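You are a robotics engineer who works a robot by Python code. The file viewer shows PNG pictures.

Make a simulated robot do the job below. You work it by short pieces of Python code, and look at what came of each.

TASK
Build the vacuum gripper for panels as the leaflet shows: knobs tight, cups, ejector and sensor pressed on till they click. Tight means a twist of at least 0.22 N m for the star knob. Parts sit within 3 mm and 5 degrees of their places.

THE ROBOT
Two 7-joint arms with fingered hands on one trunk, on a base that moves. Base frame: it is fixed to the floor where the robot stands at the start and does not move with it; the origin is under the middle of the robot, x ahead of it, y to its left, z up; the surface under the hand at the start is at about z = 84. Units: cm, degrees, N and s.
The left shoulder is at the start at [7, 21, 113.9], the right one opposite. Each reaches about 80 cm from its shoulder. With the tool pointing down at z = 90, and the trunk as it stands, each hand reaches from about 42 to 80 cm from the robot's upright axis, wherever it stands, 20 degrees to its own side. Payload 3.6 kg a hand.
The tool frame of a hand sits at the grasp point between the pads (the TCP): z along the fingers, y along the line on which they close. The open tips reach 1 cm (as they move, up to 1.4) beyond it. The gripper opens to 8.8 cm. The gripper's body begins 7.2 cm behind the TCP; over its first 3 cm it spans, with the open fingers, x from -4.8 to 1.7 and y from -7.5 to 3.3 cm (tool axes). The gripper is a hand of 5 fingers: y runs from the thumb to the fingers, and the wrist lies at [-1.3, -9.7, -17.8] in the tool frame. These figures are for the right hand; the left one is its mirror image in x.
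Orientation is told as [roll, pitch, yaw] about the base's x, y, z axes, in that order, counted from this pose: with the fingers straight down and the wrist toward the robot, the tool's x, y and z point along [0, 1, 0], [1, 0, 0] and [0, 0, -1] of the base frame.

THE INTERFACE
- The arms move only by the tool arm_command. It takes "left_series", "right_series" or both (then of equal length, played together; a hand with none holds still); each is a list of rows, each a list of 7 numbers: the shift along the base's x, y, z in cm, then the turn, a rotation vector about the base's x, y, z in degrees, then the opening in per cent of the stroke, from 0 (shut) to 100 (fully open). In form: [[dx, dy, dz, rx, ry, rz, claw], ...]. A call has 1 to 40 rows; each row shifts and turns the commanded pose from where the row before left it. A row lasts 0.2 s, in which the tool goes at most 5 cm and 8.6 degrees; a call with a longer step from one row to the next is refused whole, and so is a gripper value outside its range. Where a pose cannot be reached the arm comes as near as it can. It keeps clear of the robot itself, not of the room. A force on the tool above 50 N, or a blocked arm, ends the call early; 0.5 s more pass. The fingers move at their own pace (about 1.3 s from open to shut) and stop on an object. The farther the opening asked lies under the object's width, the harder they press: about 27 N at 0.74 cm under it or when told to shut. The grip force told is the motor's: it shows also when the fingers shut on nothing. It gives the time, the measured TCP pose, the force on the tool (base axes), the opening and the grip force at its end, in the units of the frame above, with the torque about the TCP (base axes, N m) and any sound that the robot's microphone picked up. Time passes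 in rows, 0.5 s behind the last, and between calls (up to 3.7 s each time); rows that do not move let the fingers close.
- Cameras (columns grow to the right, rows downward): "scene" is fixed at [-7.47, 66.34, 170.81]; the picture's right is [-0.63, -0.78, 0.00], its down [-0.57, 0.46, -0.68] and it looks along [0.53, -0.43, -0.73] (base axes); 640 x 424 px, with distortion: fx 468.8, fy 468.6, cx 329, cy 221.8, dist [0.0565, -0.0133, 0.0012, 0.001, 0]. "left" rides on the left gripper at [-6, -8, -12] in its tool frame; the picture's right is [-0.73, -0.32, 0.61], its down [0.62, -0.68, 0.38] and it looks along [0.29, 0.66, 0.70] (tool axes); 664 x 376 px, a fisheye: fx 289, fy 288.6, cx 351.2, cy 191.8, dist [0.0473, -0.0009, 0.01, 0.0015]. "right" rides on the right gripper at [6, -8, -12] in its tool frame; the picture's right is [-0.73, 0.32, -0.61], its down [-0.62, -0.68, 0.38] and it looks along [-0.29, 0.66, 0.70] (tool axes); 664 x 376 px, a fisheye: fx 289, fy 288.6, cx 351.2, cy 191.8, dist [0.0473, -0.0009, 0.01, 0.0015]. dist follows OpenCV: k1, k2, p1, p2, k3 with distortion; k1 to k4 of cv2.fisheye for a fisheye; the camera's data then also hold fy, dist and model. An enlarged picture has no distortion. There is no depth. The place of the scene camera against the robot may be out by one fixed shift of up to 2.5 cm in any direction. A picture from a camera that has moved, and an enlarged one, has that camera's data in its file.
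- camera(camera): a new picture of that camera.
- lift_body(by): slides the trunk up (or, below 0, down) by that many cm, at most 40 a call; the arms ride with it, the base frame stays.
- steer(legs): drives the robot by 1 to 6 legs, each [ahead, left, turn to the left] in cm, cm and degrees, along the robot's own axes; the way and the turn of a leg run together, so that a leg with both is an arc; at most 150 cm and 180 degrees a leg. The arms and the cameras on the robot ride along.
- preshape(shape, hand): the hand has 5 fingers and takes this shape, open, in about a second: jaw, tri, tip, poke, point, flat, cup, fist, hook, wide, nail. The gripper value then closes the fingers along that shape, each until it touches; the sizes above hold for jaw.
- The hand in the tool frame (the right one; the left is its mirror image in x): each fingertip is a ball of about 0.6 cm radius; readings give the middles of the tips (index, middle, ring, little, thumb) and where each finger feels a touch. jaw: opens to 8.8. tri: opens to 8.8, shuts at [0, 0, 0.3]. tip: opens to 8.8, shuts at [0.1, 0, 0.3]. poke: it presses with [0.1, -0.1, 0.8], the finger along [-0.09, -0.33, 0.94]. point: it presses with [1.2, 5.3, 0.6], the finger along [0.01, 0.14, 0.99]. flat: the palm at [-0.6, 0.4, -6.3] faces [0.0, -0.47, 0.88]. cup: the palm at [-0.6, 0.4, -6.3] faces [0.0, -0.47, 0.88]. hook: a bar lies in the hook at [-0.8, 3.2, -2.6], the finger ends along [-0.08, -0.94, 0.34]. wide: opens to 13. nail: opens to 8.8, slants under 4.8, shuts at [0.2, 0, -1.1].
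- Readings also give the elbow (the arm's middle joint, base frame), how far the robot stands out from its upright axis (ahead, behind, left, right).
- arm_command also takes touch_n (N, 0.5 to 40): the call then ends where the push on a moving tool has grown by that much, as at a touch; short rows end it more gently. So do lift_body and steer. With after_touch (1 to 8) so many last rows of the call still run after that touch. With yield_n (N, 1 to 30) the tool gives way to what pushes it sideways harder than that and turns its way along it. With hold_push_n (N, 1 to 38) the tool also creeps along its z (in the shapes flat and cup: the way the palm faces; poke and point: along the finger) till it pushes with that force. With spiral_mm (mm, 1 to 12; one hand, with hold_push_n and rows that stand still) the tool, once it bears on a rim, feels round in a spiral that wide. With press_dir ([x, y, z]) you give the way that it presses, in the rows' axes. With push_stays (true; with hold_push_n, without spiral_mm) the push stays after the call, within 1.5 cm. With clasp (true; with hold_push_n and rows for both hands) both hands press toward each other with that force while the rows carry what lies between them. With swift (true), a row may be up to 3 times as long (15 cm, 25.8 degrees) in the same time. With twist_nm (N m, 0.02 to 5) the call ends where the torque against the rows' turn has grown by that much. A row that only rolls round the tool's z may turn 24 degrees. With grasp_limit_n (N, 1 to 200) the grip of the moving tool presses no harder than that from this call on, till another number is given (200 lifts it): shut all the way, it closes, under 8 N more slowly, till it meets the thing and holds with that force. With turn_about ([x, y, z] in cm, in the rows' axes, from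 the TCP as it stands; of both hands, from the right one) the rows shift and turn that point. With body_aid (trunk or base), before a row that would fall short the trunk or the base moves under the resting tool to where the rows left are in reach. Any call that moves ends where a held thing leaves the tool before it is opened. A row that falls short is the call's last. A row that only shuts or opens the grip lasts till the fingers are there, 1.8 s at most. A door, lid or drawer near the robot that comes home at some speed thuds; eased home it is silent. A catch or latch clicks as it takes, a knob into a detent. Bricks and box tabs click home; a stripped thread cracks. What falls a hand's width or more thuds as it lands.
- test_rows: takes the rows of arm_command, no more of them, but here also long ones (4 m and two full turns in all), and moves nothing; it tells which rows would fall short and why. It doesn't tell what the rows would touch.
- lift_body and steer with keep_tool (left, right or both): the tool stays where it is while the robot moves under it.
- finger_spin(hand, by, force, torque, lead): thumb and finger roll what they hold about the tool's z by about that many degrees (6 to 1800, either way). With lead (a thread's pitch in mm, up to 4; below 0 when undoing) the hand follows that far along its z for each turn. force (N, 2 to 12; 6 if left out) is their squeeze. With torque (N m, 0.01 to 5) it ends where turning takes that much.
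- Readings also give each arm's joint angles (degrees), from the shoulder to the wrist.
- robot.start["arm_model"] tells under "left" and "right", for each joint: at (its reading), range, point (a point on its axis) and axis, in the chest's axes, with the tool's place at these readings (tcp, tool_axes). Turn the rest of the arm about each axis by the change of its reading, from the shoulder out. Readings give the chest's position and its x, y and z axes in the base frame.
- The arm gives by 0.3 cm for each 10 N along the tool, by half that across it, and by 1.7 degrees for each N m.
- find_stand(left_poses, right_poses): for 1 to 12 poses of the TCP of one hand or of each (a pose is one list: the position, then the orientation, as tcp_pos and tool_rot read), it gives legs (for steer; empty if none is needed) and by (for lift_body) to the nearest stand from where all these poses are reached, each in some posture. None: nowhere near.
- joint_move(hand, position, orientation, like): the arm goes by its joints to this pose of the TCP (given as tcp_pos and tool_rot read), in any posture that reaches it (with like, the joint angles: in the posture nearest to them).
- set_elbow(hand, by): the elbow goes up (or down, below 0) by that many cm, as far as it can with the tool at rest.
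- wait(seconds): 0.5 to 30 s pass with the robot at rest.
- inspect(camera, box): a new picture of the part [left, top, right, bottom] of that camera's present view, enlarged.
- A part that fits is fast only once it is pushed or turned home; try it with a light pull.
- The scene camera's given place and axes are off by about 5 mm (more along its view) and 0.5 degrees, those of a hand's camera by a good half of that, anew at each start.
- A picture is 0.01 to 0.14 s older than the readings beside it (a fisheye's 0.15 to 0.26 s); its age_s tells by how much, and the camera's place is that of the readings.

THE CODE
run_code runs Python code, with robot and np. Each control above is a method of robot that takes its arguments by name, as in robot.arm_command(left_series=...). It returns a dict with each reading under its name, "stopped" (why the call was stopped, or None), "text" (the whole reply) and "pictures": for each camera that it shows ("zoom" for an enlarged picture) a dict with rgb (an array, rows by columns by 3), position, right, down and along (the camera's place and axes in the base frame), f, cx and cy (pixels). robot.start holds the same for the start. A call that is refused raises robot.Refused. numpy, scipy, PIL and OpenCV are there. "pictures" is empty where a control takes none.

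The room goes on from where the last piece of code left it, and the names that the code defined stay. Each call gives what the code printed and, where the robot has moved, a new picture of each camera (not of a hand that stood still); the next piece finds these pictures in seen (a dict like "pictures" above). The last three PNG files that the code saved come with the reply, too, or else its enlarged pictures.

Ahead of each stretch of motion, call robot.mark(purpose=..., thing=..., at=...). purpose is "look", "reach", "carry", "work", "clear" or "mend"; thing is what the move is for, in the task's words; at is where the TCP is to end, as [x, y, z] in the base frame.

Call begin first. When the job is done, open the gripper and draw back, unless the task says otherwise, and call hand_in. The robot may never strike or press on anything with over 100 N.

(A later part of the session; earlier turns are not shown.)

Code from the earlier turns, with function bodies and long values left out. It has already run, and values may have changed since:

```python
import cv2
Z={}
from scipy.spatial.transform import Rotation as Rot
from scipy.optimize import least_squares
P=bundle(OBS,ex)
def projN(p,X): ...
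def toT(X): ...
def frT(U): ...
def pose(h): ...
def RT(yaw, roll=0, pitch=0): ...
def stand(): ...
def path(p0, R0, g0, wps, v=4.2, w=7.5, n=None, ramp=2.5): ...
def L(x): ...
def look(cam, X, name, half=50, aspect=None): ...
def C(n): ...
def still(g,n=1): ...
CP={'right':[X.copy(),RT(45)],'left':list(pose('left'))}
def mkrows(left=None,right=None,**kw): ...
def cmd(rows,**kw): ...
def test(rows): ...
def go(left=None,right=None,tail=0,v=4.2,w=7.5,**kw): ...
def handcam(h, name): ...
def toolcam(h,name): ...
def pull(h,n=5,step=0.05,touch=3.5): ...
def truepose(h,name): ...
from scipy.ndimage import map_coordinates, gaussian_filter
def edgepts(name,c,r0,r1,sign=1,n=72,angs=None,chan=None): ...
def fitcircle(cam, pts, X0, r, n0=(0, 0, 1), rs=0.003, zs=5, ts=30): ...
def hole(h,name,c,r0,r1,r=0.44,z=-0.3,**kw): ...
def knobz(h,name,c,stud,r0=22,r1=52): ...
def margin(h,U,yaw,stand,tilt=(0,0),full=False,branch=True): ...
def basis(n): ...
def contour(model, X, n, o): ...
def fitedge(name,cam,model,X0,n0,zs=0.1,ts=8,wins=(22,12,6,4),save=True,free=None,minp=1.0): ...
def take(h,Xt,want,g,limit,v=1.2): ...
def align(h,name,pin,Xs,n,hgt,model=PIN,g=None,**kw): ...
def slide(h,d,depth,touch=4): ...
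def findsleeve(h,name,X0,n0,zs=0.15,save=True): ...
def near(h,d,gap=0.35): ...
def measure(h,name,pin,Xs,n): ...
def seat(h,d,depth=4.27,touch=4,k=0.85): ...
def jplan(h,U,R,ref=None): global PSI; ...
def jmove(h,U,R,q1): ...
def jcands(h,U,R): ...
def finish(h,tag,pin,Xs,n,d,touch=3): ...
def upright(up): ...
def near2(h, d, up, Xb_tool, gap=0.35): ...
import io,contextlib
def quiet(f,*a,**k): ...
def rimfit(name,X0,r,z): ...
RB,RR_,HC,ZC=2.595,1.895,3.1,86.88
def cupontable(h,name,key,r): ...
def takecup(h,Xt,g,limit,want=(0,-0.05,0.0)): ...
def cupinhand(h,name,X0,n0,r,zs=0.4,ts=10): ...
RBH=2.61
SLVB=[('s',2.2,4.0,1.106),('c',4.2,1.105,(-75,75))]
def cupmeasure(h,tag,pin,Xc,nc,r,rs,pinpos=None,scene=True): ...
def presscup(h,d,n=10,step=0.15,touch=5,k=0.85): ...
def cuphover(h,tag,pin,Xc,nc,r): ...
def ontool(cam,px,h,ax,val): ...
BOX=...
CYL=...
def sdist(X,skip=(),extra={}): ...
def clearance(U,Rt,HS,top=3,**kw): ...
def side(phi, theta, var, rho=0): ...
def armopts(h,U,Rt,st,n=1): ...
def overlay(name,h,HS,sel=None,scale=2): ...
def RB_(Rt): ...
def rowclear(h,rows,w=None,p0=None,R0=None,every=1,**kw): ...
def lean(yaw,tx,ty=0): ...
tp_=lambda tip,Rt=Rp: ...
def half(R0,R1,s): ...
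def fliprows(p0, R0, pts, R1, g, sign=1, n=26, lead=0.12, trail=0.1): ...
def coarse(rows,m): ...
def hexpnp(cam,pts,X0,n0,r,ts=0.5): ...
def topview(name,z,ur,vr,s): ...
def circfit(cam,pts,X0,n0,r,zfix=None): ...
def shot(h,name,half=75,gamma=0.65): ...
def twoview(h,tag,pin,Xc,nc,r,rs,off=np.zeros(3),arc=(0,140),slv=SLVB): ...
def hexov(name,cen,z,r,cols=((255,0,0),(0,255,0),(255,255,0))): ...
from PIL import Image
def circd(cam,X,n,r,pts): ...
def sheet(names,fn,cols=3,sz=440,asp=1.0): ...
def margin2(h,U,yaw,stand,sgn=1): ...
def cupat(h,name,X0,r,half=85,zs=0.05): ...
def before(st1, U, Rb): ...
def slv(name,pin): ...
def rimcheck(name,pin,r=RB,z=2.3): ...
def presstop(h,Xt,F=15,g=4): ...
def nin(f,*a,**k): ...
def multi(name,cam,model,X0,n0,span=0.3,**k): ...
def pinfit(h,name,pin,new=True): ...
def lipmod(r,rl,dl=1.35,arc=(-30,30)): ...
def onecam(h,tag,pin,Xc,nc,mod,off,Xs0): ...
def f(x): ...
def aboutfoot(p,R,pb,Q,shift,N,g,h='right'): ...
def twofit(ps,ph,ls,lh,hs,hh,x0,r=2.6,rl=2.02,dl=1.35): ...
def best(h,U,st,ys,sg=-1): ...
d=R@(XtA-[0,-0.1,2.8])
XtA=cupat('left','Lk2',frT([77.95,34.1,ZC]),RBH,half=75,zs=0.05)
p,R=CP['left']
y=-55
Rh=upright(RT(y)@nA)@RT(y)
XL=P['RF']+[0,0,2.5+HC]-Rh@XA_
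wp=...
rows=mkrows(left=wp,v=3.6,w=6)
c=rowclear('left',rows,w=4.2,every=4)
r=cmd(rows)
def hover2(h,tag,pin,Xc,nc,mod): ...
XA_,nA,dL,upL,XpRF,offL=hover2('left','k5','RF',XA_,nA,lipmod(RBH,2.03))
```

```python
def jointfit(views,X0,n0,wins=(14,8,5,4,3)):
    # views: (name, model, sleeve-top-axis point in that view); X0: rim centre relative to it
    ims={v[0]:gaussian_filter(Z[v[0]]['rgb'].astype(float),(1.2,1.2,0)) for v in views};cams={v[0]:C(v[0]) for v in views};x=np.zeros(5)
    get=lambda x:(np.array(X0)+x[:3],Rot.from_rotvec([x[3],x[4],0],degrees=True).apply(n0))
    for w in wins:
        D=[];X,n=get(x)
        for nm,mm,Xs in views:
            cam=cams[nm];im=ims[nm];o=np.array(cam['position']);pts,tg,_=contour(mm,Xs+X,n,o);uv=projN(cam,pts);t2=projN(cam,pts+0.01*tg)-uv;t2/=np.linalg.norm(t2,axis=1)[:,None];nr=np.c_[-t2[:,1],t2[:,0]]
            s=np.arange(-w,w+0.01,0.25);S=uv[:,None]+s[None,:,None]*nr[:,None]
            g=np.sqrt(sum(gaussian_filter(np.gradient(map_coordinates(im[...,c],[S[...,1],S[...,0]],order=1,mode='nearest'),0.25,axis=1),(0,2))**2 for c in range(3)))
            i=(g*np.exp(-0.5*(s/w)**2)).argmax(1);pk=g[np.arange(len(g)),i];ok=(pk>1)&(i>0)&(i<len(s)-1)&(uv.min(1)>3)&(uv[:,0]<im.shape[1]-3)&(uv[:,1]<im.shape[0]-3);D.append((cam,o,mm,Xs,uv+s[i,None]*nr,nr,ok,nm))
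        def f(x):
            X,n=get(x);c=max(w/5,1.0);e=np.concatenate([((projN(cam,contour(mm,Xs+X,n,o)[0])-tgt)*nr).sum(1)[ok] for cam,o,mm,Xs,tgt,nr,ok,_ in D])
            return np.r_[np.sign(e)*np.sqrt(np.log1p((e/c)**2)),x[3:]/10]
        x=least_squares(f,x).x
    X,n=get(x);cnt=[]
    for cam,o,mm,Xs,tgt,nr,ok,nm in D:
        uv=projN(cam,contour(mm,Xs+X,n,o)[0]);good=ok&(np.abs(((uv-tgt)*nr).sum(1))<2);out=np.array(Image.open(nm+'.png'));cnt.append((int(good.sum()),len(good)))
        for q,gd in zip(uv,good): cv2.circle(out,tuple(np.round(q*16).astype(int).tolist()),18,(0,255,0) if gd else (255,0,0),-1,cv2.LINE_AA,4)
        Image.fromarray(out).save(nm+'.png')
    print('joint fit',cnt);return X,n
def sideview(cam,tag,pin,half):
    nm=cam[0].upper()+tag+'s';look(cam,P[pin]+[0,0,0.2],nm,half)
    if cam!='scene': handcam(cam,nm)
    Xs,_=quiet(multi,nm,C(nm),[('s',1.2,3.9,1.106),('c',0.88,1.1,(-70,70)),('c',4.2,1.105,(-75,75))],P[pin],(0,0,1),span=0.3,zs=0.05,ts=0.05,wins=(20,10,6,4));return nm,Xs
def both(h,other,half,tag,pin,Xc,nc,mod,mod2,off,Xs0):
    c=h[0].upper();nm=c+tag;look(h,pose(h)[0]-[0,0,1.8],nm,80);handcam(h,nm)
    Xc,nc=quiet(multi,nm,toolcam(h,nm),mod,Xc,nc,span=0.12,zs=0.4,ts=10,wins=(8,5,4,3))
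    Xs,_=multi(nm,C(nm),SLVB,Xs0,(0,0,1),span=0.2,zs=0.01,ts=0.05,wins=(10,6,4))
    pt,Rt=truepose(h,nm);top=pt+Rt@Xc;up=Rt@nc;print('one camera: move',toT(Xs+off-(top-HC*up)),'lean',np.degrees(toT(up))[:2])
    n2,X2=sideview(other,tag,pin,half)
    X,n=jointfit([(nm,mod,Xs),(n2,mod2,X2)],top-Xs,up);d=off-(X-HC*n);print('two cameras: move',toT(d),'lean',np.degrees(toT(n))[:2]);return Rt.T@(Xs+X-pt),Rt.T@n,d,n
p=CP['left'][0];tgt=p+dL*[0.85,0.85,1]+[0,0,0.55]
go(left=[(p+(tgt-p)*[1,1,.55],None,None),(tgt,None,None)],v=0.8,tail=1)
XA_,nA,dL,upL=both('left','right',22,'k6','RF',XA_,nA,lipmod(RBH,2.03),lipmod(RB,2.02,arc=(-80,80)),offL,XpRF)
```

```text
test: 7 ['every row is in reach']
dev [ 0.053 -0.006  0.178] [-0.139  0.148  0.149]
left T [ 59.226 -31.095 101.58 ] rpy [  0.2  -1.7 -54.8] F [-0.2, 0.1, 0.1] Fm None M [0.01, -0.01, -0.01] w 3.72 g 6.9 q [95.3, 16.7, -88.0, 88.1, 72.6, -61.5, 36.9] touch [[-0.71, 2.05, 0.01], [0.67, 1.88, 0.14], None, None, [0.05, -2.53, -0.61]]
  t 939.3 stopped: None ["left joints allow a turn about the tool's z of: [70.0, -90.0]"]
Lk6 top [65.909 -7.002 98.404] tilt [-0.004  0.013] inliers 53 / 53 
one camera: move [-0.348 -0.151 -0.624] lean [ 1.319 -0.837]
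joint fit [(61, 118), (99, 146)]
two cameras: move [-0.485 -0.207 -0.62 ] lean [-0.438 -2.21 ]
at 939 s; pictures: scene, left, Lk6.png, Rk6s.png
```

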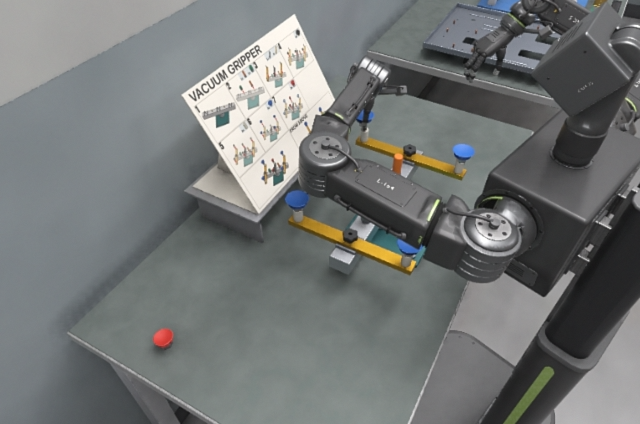

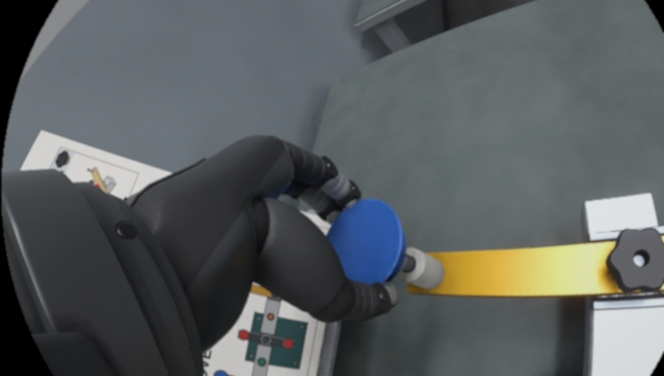

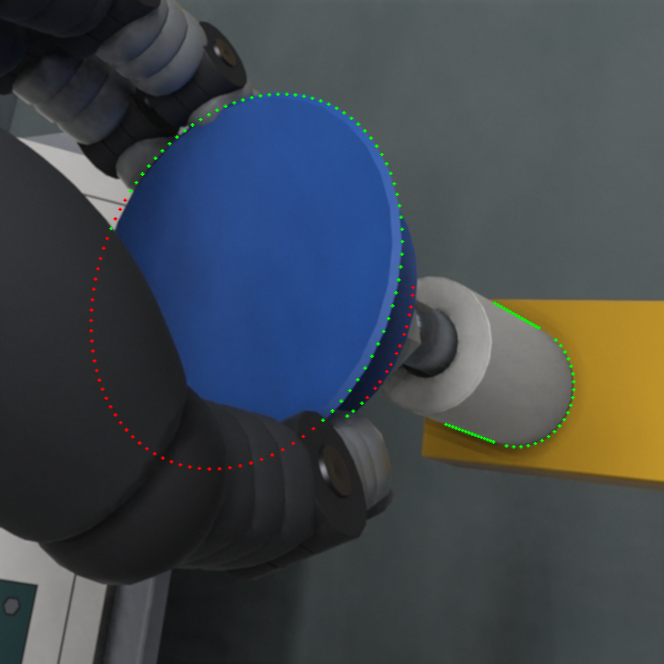

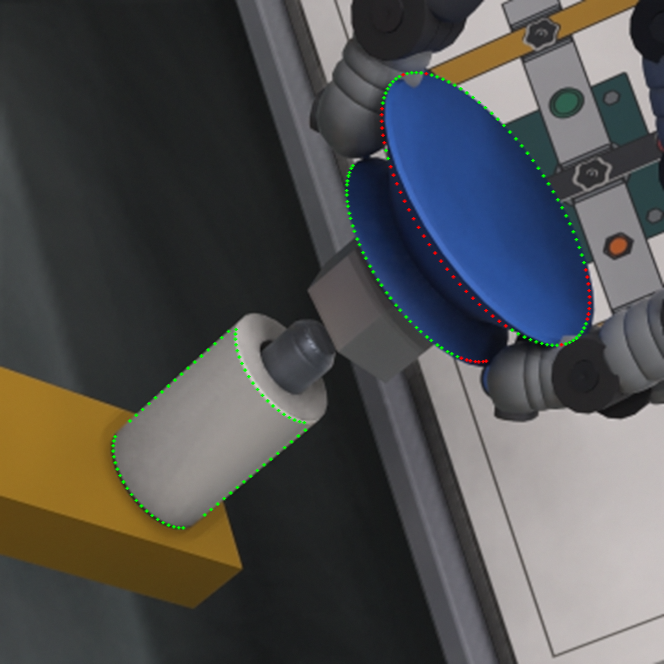

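```python
_jf=jointfit
def jointfit(views,X0,n0):
    keep={v[0]:Image.open(v[0]+'.png').copy() for v in views};bst=None
    for dx in ([0,0,0],[0,0,.12],[0,0,-.12],[.1,0,0],[-.1,0,0],[0,.1,0],[0,-.1,0]):
        b_=io.StringIO()
        with contextlib.redirect_stdout(b_): o=_jf(views,np.array(X0)+dx,n0,wins=(8,5,4,3))
        c=sum(a for a,b in eval(b_.getvalue().split('fit')[1]))
        for k,im in keep.items(): im.save(k+'.png')
        if bst is None or c>bst[0]: bst=(c,o)
    return _jf(views,*bst[1],wins=(4,3))
dd=frT([-0.34,-0.15,-0.2])
r=cmd({'left_series':[L([*dd/2,0,0,0,0])]*2+still(0,2)})
XA_,nA,dL,upL=both('left','right',22,'k7','RF',XA_,np.array([0.018,0.05,-1.]),lipmod(RBH,2.03),lipmod(RB,2.02,arc=(-80,80)),offL,XpRF)
```

```text
dev [ 0.029  0.075 -0.117] [-0.104  0.111  0.112]
left T [ 58.877 -31.159 101.13 ] rpy [  0.2  -1.7 -54.8] F [0.6, 0.3, -0.5] Fm [-0.47, 0.1, -0.25] M [0.01, 0.01, 0.0] w 3.75 g 7.0 q [95.1, 16.6, -88.2, 88.9, 71.9, -61.5, 38.0] touch [[-0.7, 1.97, 0.0], [0.72, 1.94, 0.04], None, None, [0.0, -2.61, -0.62]]
  t 940.3 stopped: None ["left joints allow a turn about the tool's z of: [70.0, -90.0]"]
Lk7 top [65.804 -7.085 98.406] tilt [-0.006  0.009] inliers 53 / 53 
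one camera: move [-0.002 -0.1   -0.313] lean [ 1.375 -0.97 ]
joint fit [(75, 118), (120, 146)]
two cameras: move [-0.087 -0.053 -0.245] lean [ 0.681 -0.545]
at 940 s; pictures: scene, left, Lk7.png, Rk7s.png
```

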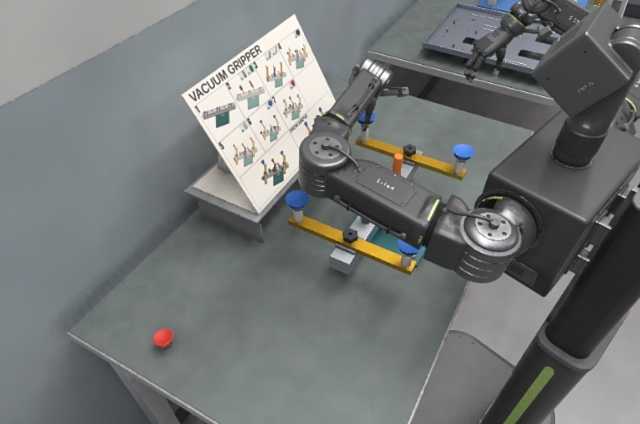

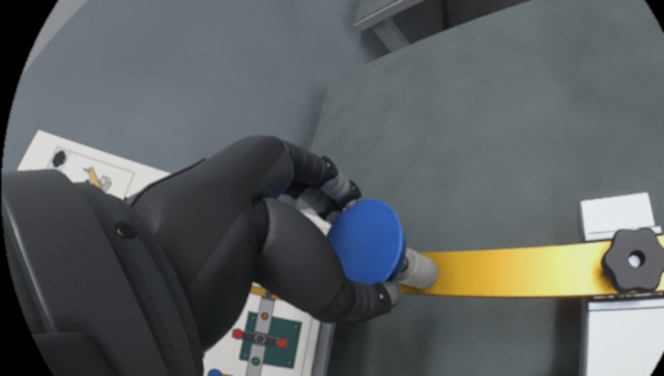

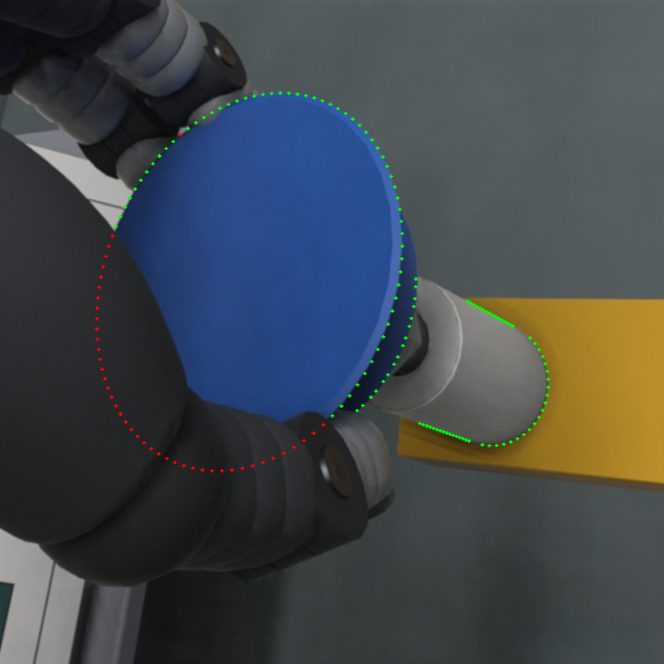

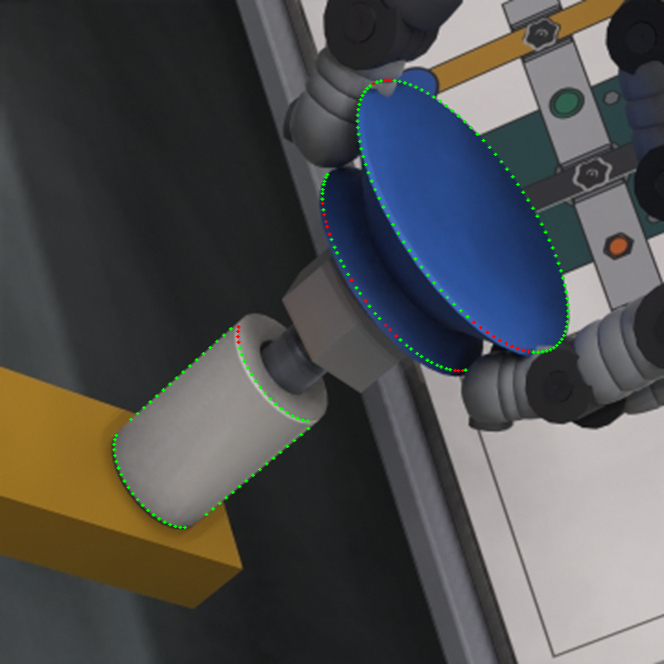

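```python
robot.mark(purpose='carry',thing='blue cup',at=L(pose('left')[0]-[0,0,0.8]))
dd=frT([-0.05,-0.06,0])
r=cmd({'left_series':[L([dd[0],dd[1],0,0,0,0,0])]+[[0,0,-0.13,0,0,0,0]]*6+still(0,1)},touch_n=2.5);print(r['left_fingertips'])
XA_,nA,dL,upL=both('left','right',22,'k8','RF',XA_,nA,lipmod(RBH,2.03),lipmod(RB,2.02,arc=(-80,80)),offL,XpRF)
```

```text
dev [0.148 0.156 0.002] [ 0.06   0.113 -0.113]
left T [ 58.959 -31.116 100.44 ] rpy [  0.3  -1.6 -55. ] F [0.4, 0.2, -0.5] Fm None M [-0.02, 0.03, 0.0] w 3.73 g 6.9 q [94.4, 16.8, -88.6, 89.1, 71.1, -60.9, 38.2] touch [[-0.69, 2.02, -0.11], [0.62, 1.79, 0.05], None, None, [-0.15, -2.57, -0.58]]
  t 942.1 stopped: None ["left joints allow a turn about the tool's z of: [70.0, -90.0]"]
[[-0.65, 2.28, 0.31], [0.67, 2.19, 0.24], [2.1, -0.39, -5.41], [3.14, -0.5, -5.89], [-0.17, -2.81, 0.22]]
Lk8 top [65.994 -6.807 98.404] tilt [-0.005  0.011] inliers 53 / 53 
one camera: move [ 0.14  -0.039  0.374] lean [ 1.111 -1.43 ]
joint fit [(71, 118), (121, 146)]
two cameras: move [0.086 0.011 0.407] lean [ 0.555 -0.615]
at 942 s; pictures: scene, left, Lk8.png, Rk8s.png
```

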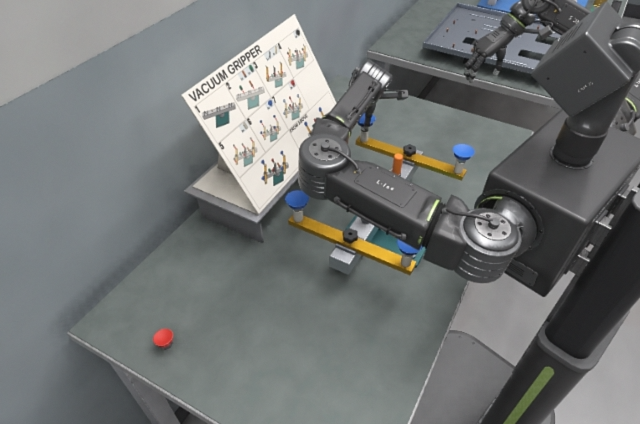

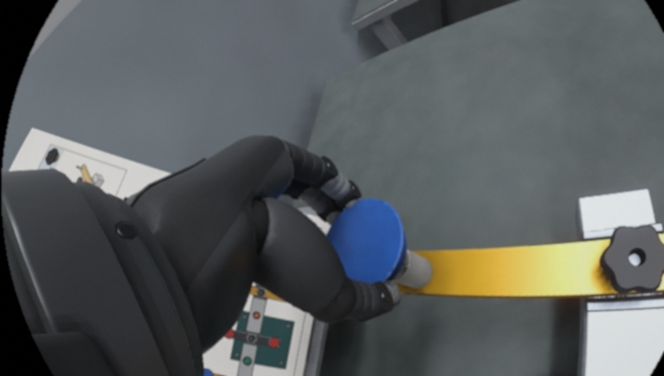

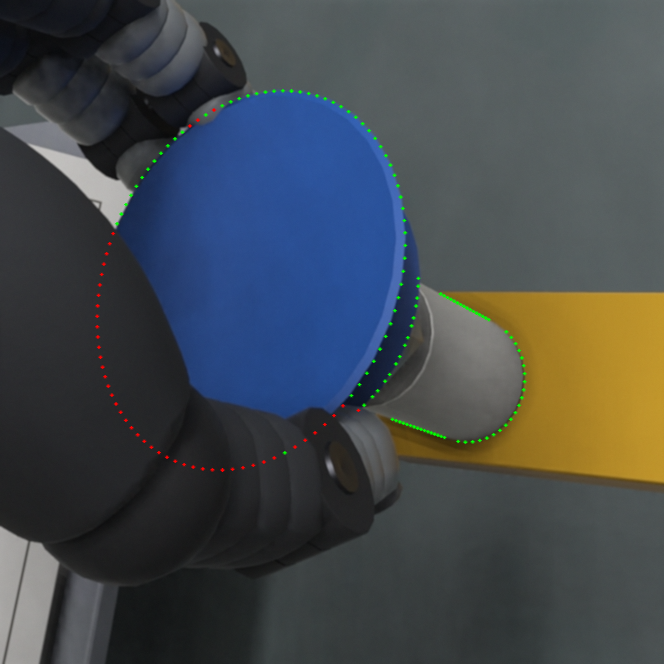

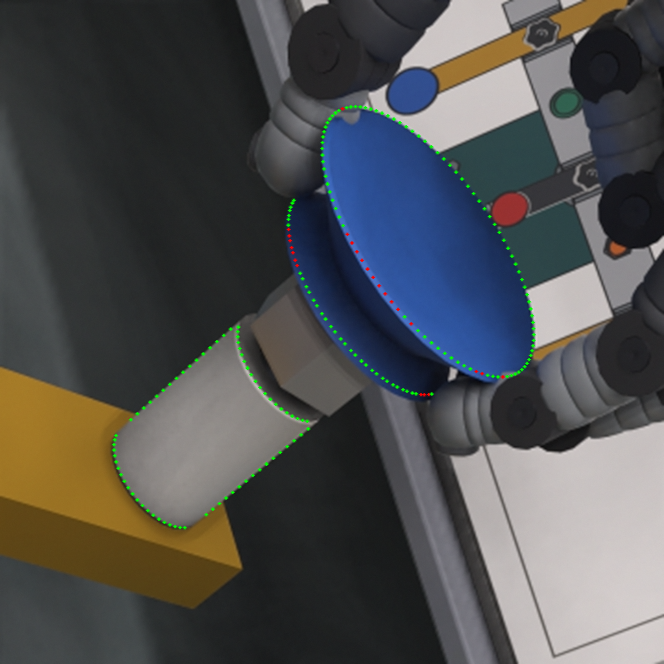

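```python
def letgo(h,Xc,yaw,down=0.2,gs=(46,54,64,76),z=103.0):
    p,R=CP[h];Rn=RT(yaw);tg=p+R@Xc;tg[2]=z;g=gs[-1];p1=p-[0,0,down]
    rows={h+'_series':[[0,0,-down/2,0,0,0,0]]*2+still(0,1)+[[0,0,0,0,0,0,a] for a in gs]}
    rows[h+'_series']+=path(p1,R,g,[(p1*0.7+tg*0.3+[0,0,0.8],None,g),(tg,Rn,g)],v=1.5)+still(g,1)
    assert test(rows);return cmd(rows)
robot.mark(purpose='work',thing='blue cup',at=L(P['RF']+[0,0,3.4]))
r=letgo('left',XA_,-55)
XtA=cupat('left','Lk9',frT([58.65,-31.1,100.85]),RBH,zs=0.2)
sideview('right','k9','RF',22)
```

```text
test: 13 ['every row is in reach']
dev [ 0.036  0.052 -0.01 ] [-0.084  0.054  0.2  ]
left T [ 58.541 -31.056 102.99 ] rpy [ -0.1   0.  -54.8] F [0.6, 0.2, 0.5] Fm None M [0.02, 0.04, -0.05] w 6.35 g 0.0 q [96.5, 16.1, -86.5, 87.8, 75.0, -64.6, 36.3] touch None
  t 946.2 stopped: None ["left joints allow a turn about the tool's z of: [70.0, -80.0]"]
Lk9 top [ 65.951  -7.108 100.995] tilt [ 0.148 -0.019] inliers 89 / 102 
rim [ 58.54  -31.193 100.995] lean [ 0.13  -0.072] in tool [-0.083  0.001  1.949]
at 946 s; pictures: scene, left, Lk9.png, Rk9s.png
```

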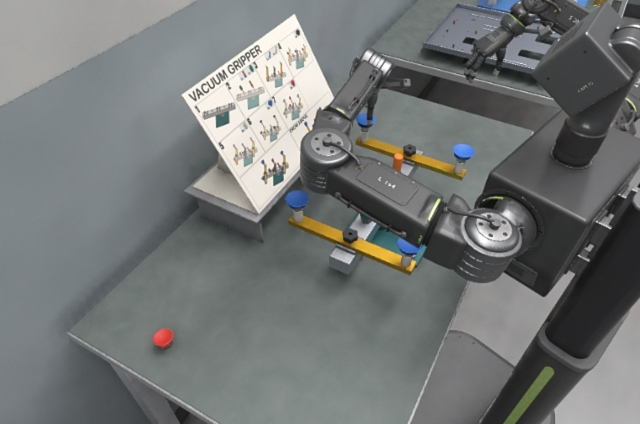

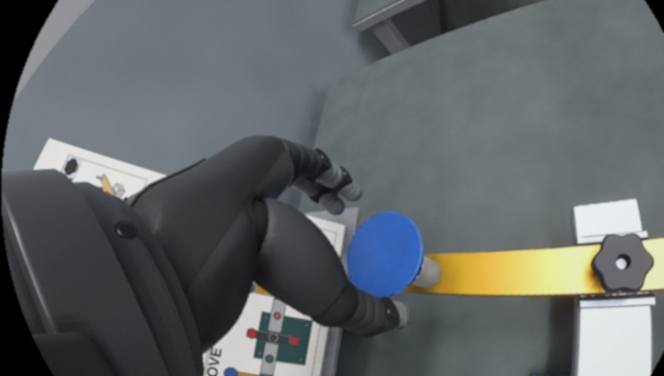

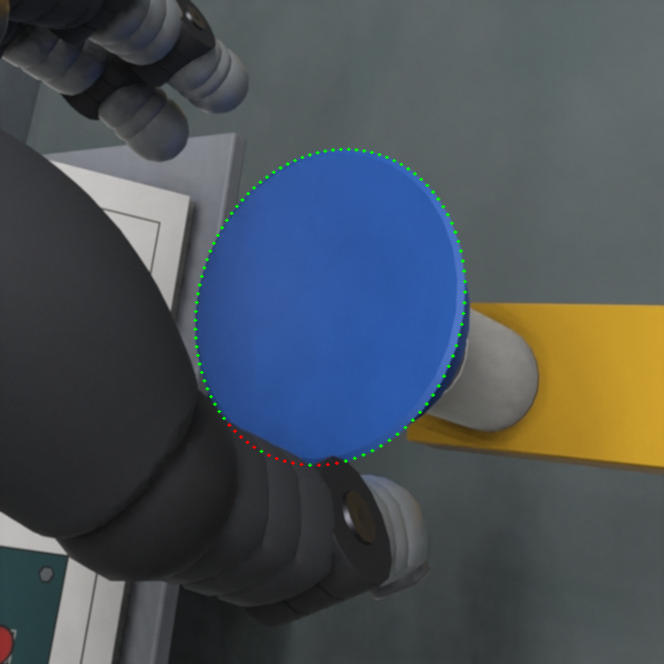

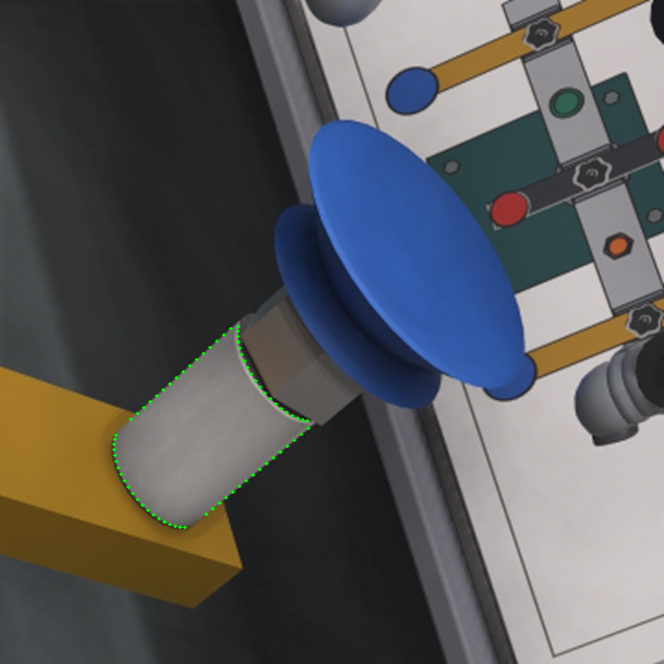

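```python
def presstop(h,Xt,F=9,g=4):
    p,R=CP[h];d=R@np.array(Xt);lat=d*[1,1,0]
    r=cmd({h+'_series':[L([*lat,0,0,0,40])]+still(g,1)},grasp_limit_n=10)
    n=int((-d[2]-0.6)/0.2)+3
    r=cmd({h+'_series':[[0,0,-0.2,0,0,0,g]]*n},touch_n=F);print(r[h+'_fingertips'],[l for l in r['text'].split('\n') if 'heard' in l]);return r
r=presstop('left',XtA)
sideview('right','ka','RF',22)
```

```text
dev [0.116 0.1   0.032] [-0.008  0.125  0.15 ]
left T [ 58.567 -31.045 103.03 ] rpy [ -0.1   0.1 -54.8] F [0.5, -0.3, 0.5] Fm None M [0.01, 0.01, 0.0] w 0.31 g 0.1 q [96.6, 15.9, -86.5, 87.7, 75.1, -64.6, 36.4] touch None
  t 949.2 stopped: None ["left joints allow a turn about the tool's z of: [70.0, -80.0]"]
resync [ 0.109 -0.031  0.674] [-0.09   0.148  0.113]
left T [ 58.589 -31.151 101.88 ] rpy [ -0.2   0.1 -54.8] F [-0.2, 1.2, 2.9] Fm None M [-0.01, 0.02, -0.01] w 0.47 g 0.0 q [95.4, 15.9, -86.8, 87.8, 73.9, -64.0, 36.7] touch [None, None, None, None, [-0.26, -1.19, 0.94]]
  t 951.7 stopped: stopped in row 9 (left hand): the force on the tool changed by as much as was asked; the commanded pose now lies on the row's line, as far along as the tool got ["left joints allow a turn about the tool's z of: [70.0, -80.0]", 'heard: snap', "stopped in row 9 (left hand): the force on the tool changed by as much as was asked; the commanded pose now lies on the row's line, as far along as the tool got"]
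[[-0.77, 0.75, 0.16], [0.74, 0.76, 0.34], [2.03, -0.62, -4.68], [3.16, -0.74, -4.99], [-0.02, -0.91, 0.25]] ['heard: snap']
at 952 s; pictures: scene, left, Rkas.png
```

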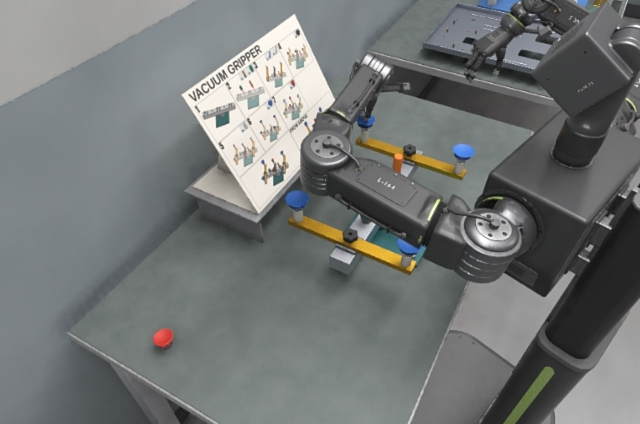

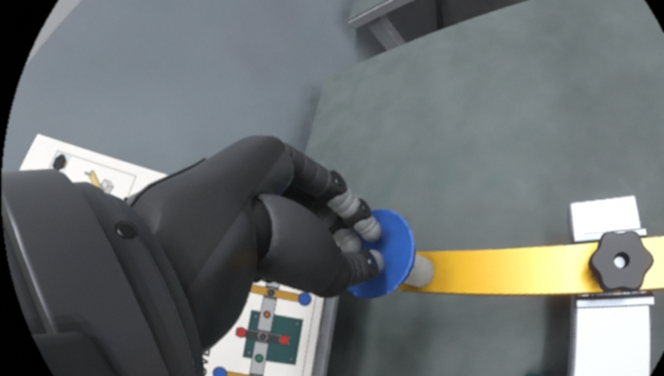

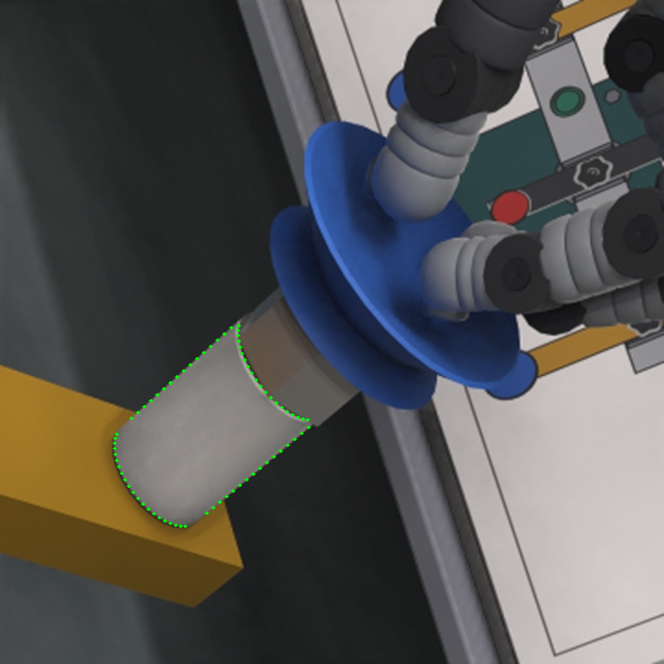

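```python
def pullcheck(h,g=74,dz=1.35):
    rows={h+'_series':[[0,0,0.5,0,0,0,4],[0,0,0.3,0,0,0,25]]+still(g,1)+[[0,0,-(0.8+dz)/4,0,0,0,g]]*4+still(g,1)+still(0,1)}
    r=cmd(rows,grasp_limit_n=7);print(r[h+'_fingertips'])
    return pull(h,n=9,step=0.06,touch=4)
robot.mark(purpose='work',thing='blue cup',at=L(P['RF']+[0,0,2.1]))
r=pullcheck('left')
sideview('right','kb','RF',22)
```

```text
dev [-0.095 -0.048 -0.21 ] [ 0.168 -0.109 -0.1  ]
left T [ 58.494 -31.199 100.32 ] rpy [  0.    0.1 -54.9] F [0.0, 0.0, -1.3] Fm [0.18, -0.13, 0.1] M [0.0, -0.03, -0.05] w 3.95 g 7.5 q [93.7, 16.1, -87.4, 88.4, 71.9, -63.0, 37.4] touch [[-0.57, 2.23, 0.07], [0.58, 2.21, 0.18], None, None, [-0.07, -2.51, -0.52]]
  t 956.4 stopped: None ["left joints allow a turn about the tool's z of: [70.0, -80.0]"]
[[-0.72, 2.55, 0.32], [0.67, 2.41, 0.29], [2.14, -0.68, -5.2], [2.98, -0.75, -5.78], [0.08, -2.78, 0.32]]
resync [-0.056  0.001 -0.648] [ 0.126 -0.082 -0.075]
left T [ 58.509 -31.162 100.37 ] rpy [  0.    0.1 -54.9] F [0.4, -0.4, 0.1] Fm None M [0.0, -0.01, -0.02] w 3.84 g 7.4 q [93.7, 16.2, -87.3, 88.5, 71.9, -63.0, 37.4] touch [[-0.62, 2.21, -0.05], [0.62, 2.19, 0.21], None, None, [-0.07, -2.59, -0.55]]
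  t 957.8 stopped: stopped in row 5 (left hand): the force on the tool changed by as much as was asked; the commanded pose now lies on the row's line, as far along as the tool got ["left joints allow a turn about the tool's z of: [70.0, -80.0]", "stopped in row 5 (left hand): the force on the tool changed by as much as was asked; the commanded pose now lies on the row's line, as far along as the tool got"]
rose 0.05
at 958 s; pictures: scene, left, Rkbs.png
```

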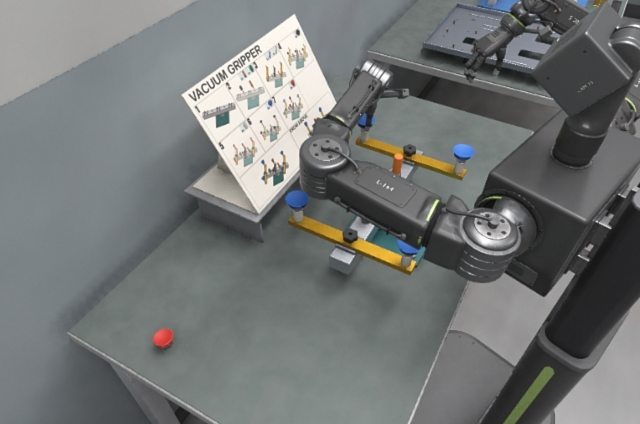

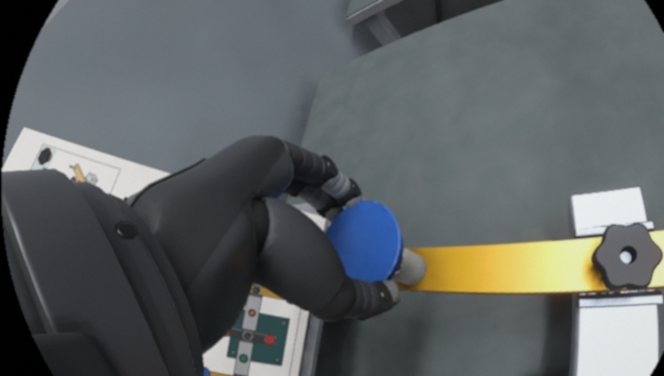

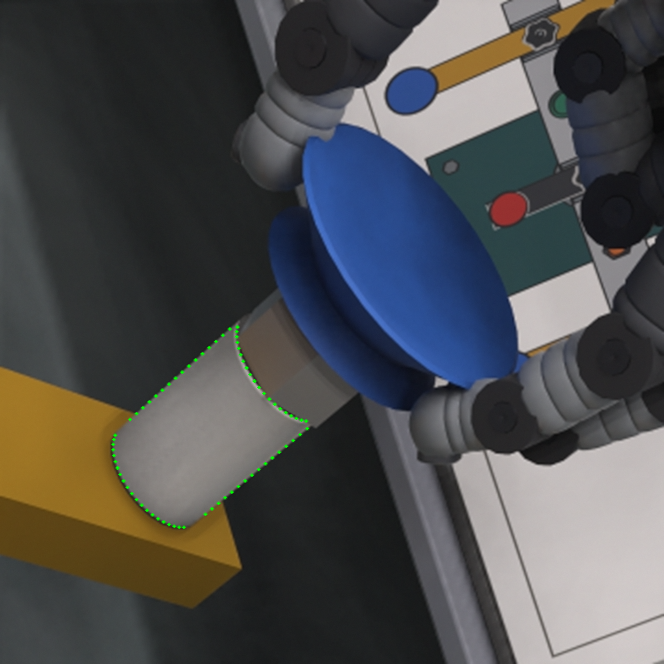

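```python
CYL['RF']=((58.6,-31.2),2.6,(94,100.7))
p,R=CP['left'];XL=P['redA'].copy();XL[2]=ZC+3.2;R2=RT(0)
rows={'left_series':still(60,1)+still(78,1)+path(p,R,78,[(p+[0,0,3.4],None,78),(frT([56,-24,107]),None,74),(frT([54,2,107]),RT(-35),70),(frT([61,26,102]),RT(-5),68),(XL+frT([-1,-1.5,3]),R2,66),(XL,R2,66)],v=4.4)+still(66,1)}
assert test(rows);c=rowclear('left',rows,every=4);print(c)
robot.mark(purpose='reach',thing='red cup',at=L([*XL[:2],ZC]))
r=cmd(rows);print(toT(r['left_elbow']))
XtR=cupat('left','Lm2',frT([69.1,38.3,ZC]),RR_+0.012,half=60,zs=0.05)
look('right',P['redB']*[1,1,0]+[0,0,85.4],'Rm2',20);handcam('right','Rm2');cam=C('Rm2')
X,n=multi('Rm2',cam,[('c',0,RR_,(0,360)),('c',0,RR_,(3,363))],P['redB']*[1,1,0]+[0,0,ZC],(0,0,1),span=0.3,zs=0.02,ts=0.05,wins=(24,12,6,4));print(toT(X))
```

```text
test: 25 ['every row is in reach']
0 [ 58.5 -31.2 100.4] [(0.01, 'RF', 'index'), (2.26, 'shelf', 'little')]
4 [ 57.3 -28.1 106.2] [(3.46, 'shelf', 'little'), (4.61, 'RF', 'index')]
8 [ 53.7 -11.6 107. ] [(7.11, 'shelf', 'little'), (7.89, 'MF', 'index')]
12 [ 54.7   5.3 106.9] [(5.32, 'LF', 'index'), (6.55, 'shelf', 'little')]
16 [ 59.3  21.3 103.6] [(11.02, 'shelf', 'index'), (15.44, 'LF', 'index')]
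20 [66.4 34.5 96. ] [(8.39, 'redA', 'index'), (11.32, 'table', 'thumb')]
24 [69.2 38.3 90.1] [(2.62, 'redA', 'thumb'), (5.4, 'table', 'thumb')]
0.01
dev [-0.115  0.193 -0.1  ] [ 0.26  -0.112 -0.3  ]
left T [69.074 38.526 89.98 ] rpy [ 0.2 -0.2 -0.3] F [-0.2, 0.7, -0.2] Fm None M [0.03, -0.01, 0.01] w 5.83 g 0.0 q [86.6, 88.9, -97.8, 75.8, 90.7, -41.7, 2.6] touch None
  t 965.0 stopped: None ["left joints allow a turn about the tool's z of: [50.0, -100.0]"]
[ 30.311  37.544 112.92 ]
Lm2 top [49.942 61.148 86.845] tilt [-0.116 -0.178] inliers 102 / 102 
rim [69.146 38.108 86.845] lean [-0.174 -0.121] in tool [-0.309  0.005  3.179]
Rm2 top [ 32.169 -14.147  86.978] tilt [ 0.05  -0.154] inliers 102 / 102 
[ 24.571 -25.124  86.978]
at 965 s; pictures: scene, left, Lm2.png, Rm2.png
```

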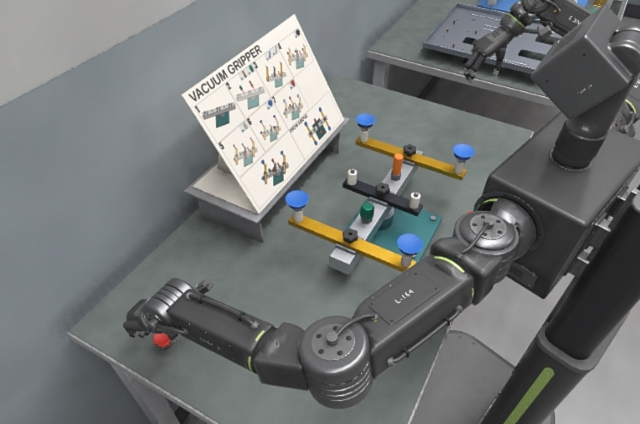

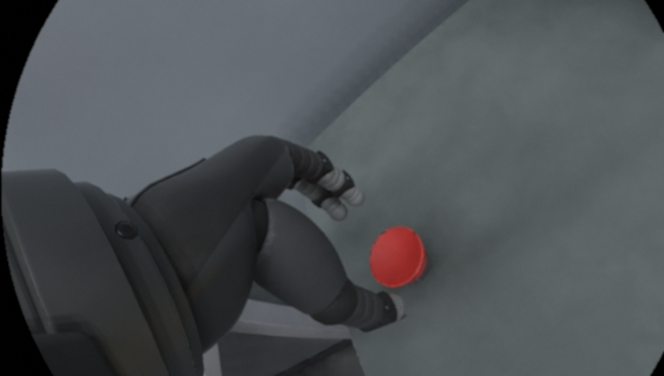

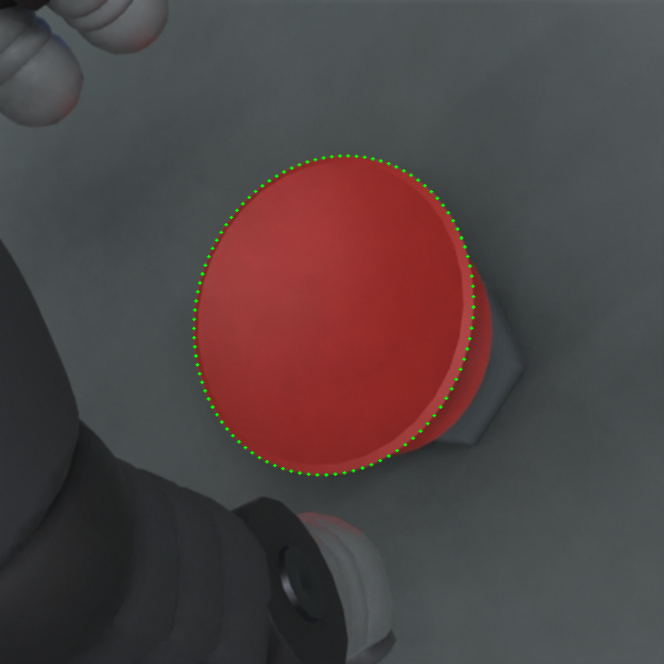

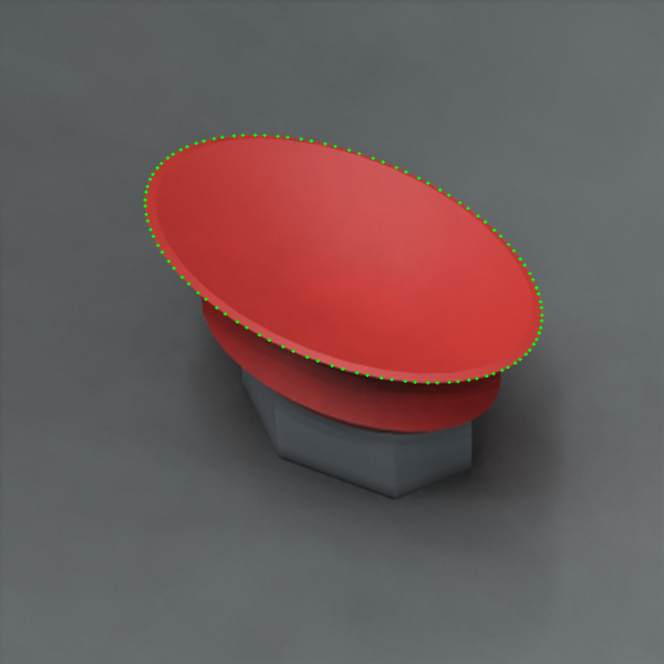

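```python
for rl,dl in ((1.48,1.35),):
    X2,n2=fitedge('Rm2',cam,[('c',0,rl,(-85,85)),('c',0,rl,(-82,88))],X-[0,0,dl],(0,0,1),zs=0.002,ts=0.01,wins=(14,8,5,4),free=1,save=False);print(toT(X2-X))
r=takecup('left',XtR,58,7,want=(0.03,-0.1,-0.15))
r=cmd({'left_series':still(0,3)});print(r['left_fingertips'])
RRH=RR_+0.012;RMOD=lipmod(RRH,1.48,arc=(-35,35))
look('left',pose('left')[0],'Lm3',65);handcam('left','Lm3')
XR_,nR=multi('Lm3',toolcam('left','Lm3'),RMOD,np.array([-0.1,-0.15,-0.3]),np.array([0,0,-1.]),span=0.18,zs=0.4,ts=10,wins=(14,8,5,4,3))
```

```text
Rm2 top [ 32.194 -14.195  85.628] tilt [-0. -0.] inliers 48 / 48 [-0.006 -0.006]
[ 0.005 -0.054 -1.35 ]
move [ 0.108 -0.336 -3.329]
test: 8 ['every row is in reach']
dev [-0.048  0.013  0.024] [ 0.195 -0.084 -0.225]
left T [69.22  38.058 86.75 ] rpy [ 0.2 -0.2 -0.3] F [0.4, -0.6, 0.6] Fm [-0.09, -0.11, 0.05] M [0.02, 0.03, 0.02] w 2.77 g 4.9 q [82.6, 87.0, -99.8, 74.4, 92.1, -36.0, 3.0] touch [[-0.6, 1.36, 0.24], [0.66, 1.57, 0.19], None, None, [0.02, -1.79, 0.06]]
  t 968.3 stopped: None ["left joints allow a turn about the tool's z of: [50.0, -80.0]"]
[[-0.72, 1.77, 0.31], [0.68, 1.88, 0.38], [2.05, -0.59, -4.88], [2.99, -0.62, -5.49], [-0.02, -2.19, 0.21]]
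dev [-0.036  0.009  0.018] [ 0.146 -0.063 -0.169]
left T [69.22  38.058 86.75 ] rpy [ 0.2 -0.2 -0.3] F [-0.9, 0.0, 0.1] Fm [0.34, 0.13, -0.1] M [-0.03, 0.05, -0.01] w 2.71 g 6.1 q [82.6, 87.0, -99.8, 74.4, 92.1, -36.0, 3.0] touch [[-0.57, 1.42, 0.28], [0.57, 1.49, 0.21], None, None, [-0.04, -1.8, 0.02]]
  t 969.4 stopped: None ["left joints allow a turn about the tool's z of: [50.0, -80.0]"]
[[-0.88, 1.74, 0.33], [0.65, 1.79, 0.34], [2.05, -0.41, -5.44], [3.1, -0.48, -5.85], [-0.05, -2.21, 0.2]]
Lm3 top [ 0.117 -0.378 -0.486] tilt [2.127 1.259] inliers 74 / 122
at 969 s; pictures: scene, left, Lm3.png
```

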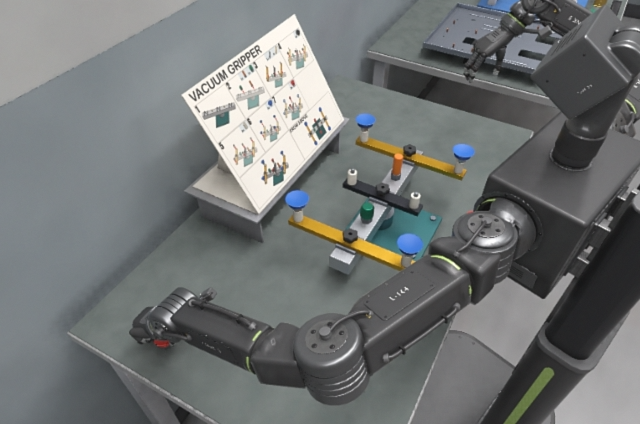

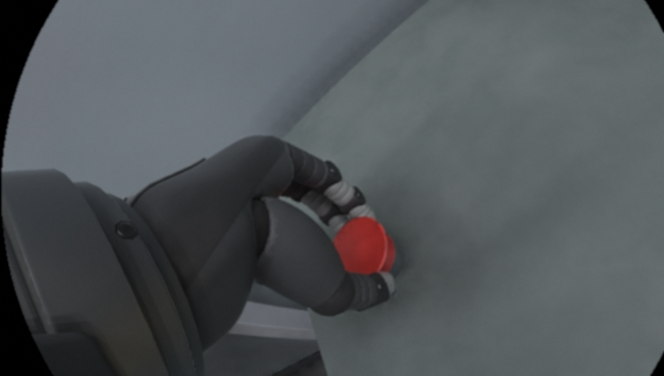

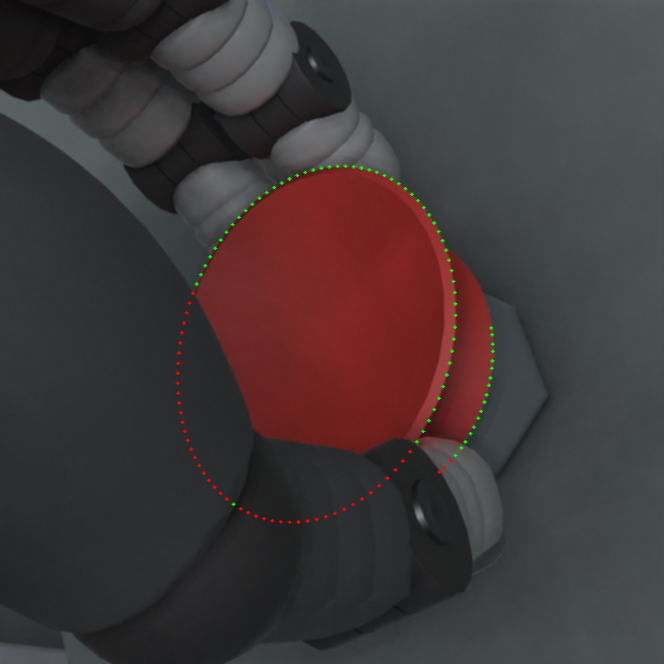

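```python
robot.mark(purpose='carry',thing='red cup',at=L(P['MF']+[0,0,5.2]))
p=CP['left'][0];r=go(left=[(p+[0,0,3],None,None)],v=1.0,tail=2);print(r['left_fingertips'])
look('left',pose('left')[0],'Lm4',65);handcam('left','Lm4')
cands=[(nin(fitedge,'Lm4',toolcam('left','Lm4'),lipmod(RRH,1.48,arc=a),XR_,nR,zs=0.4,ts=10,wins=(6,4,3),save=False)[0],a) for a in((-55,15),(-15,55))];print(cands)
RMODL=lipmod(RRH,1.48,arc=max(cands)[1])
XR_,nR=multi('Lm4',toolcam('left','Lm4'),RMODL,XR_,nR,span=0.12,zs=0.4,ts=10,wins=(8,5,4,3))
p,R=CP['left']
for y in (-55,-70,-85):
    Rh=upright(RT(y)@nR)@RT(y);XL=P['MF']+[0,0,2.5+HC]-Rh@XR_
    wp=[(p+frT([-1.5,-1,7]),None,0),(frT([59,24,105.5]),RT(-20),0),(frT([53,3,107.5]),RT(y*0.8),0),(XL+frT([-0.3,3,1.8]),Rh,0),(XL,Rh,0)]
    rows=mkrows(left=wp,v=3.6,w=6);rows['left_series']+=[[0,0,-1,0,0,0,0]]*4+[L([*frT([-0.8,0,0]),0,0,0,0])]
    print(y,margin('left',[53.64,-14.25,100.5],y,stand()),end=' ');test(rows)
```

```text
test: 8 ['every row is in reach']
dev [ 0.051 -0.067 -0.056] [ 0.11  -0.047 -0.126]
left T [69.298 37.984 89.68 ] rpy [ 0.2 -0.2 -0.3] F [0.5, -0.3, -0.7] Fm [-0.19, -0.02, -0.02] M [0.02, 0.0, 0.0] w 2.7 g 6.1 q [85.0, 88.3, -96.7, 76.0, 90.0, -41.2, 3.8] touch [[-0.52, 1.42, 0.16], [0.58, 1.49, 0.24], None, None, [0.03, -1.83, 0.13]]
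  t 971.1 stopped: None ["left joints allow a turn about the tool's z of: [50.0, -70.0]"]
[[-0.88, 1.74, 0.33], [0.65, 1.79, 0.34], [2.05, -0.41, -5.44], [3.08, -0.42, -5.84], [-0.05, -2.21, 0.2]]
[(72, (-55, 15)), (77, (-15, 55))]
Lm4 top [ 0.122 -0.343 -0.501] tilt [2.447 1.509] inliers 77 / 122 
-55 20.689764545244742 test: 26 ['every row is in reach']
-70 24.906130291110813 test: 27 ['every row is in reach']
-85 30.33057439157251 test: 28 ['every row is in reach']
at 971 s; pictures: scene, left, Lm4.png
```

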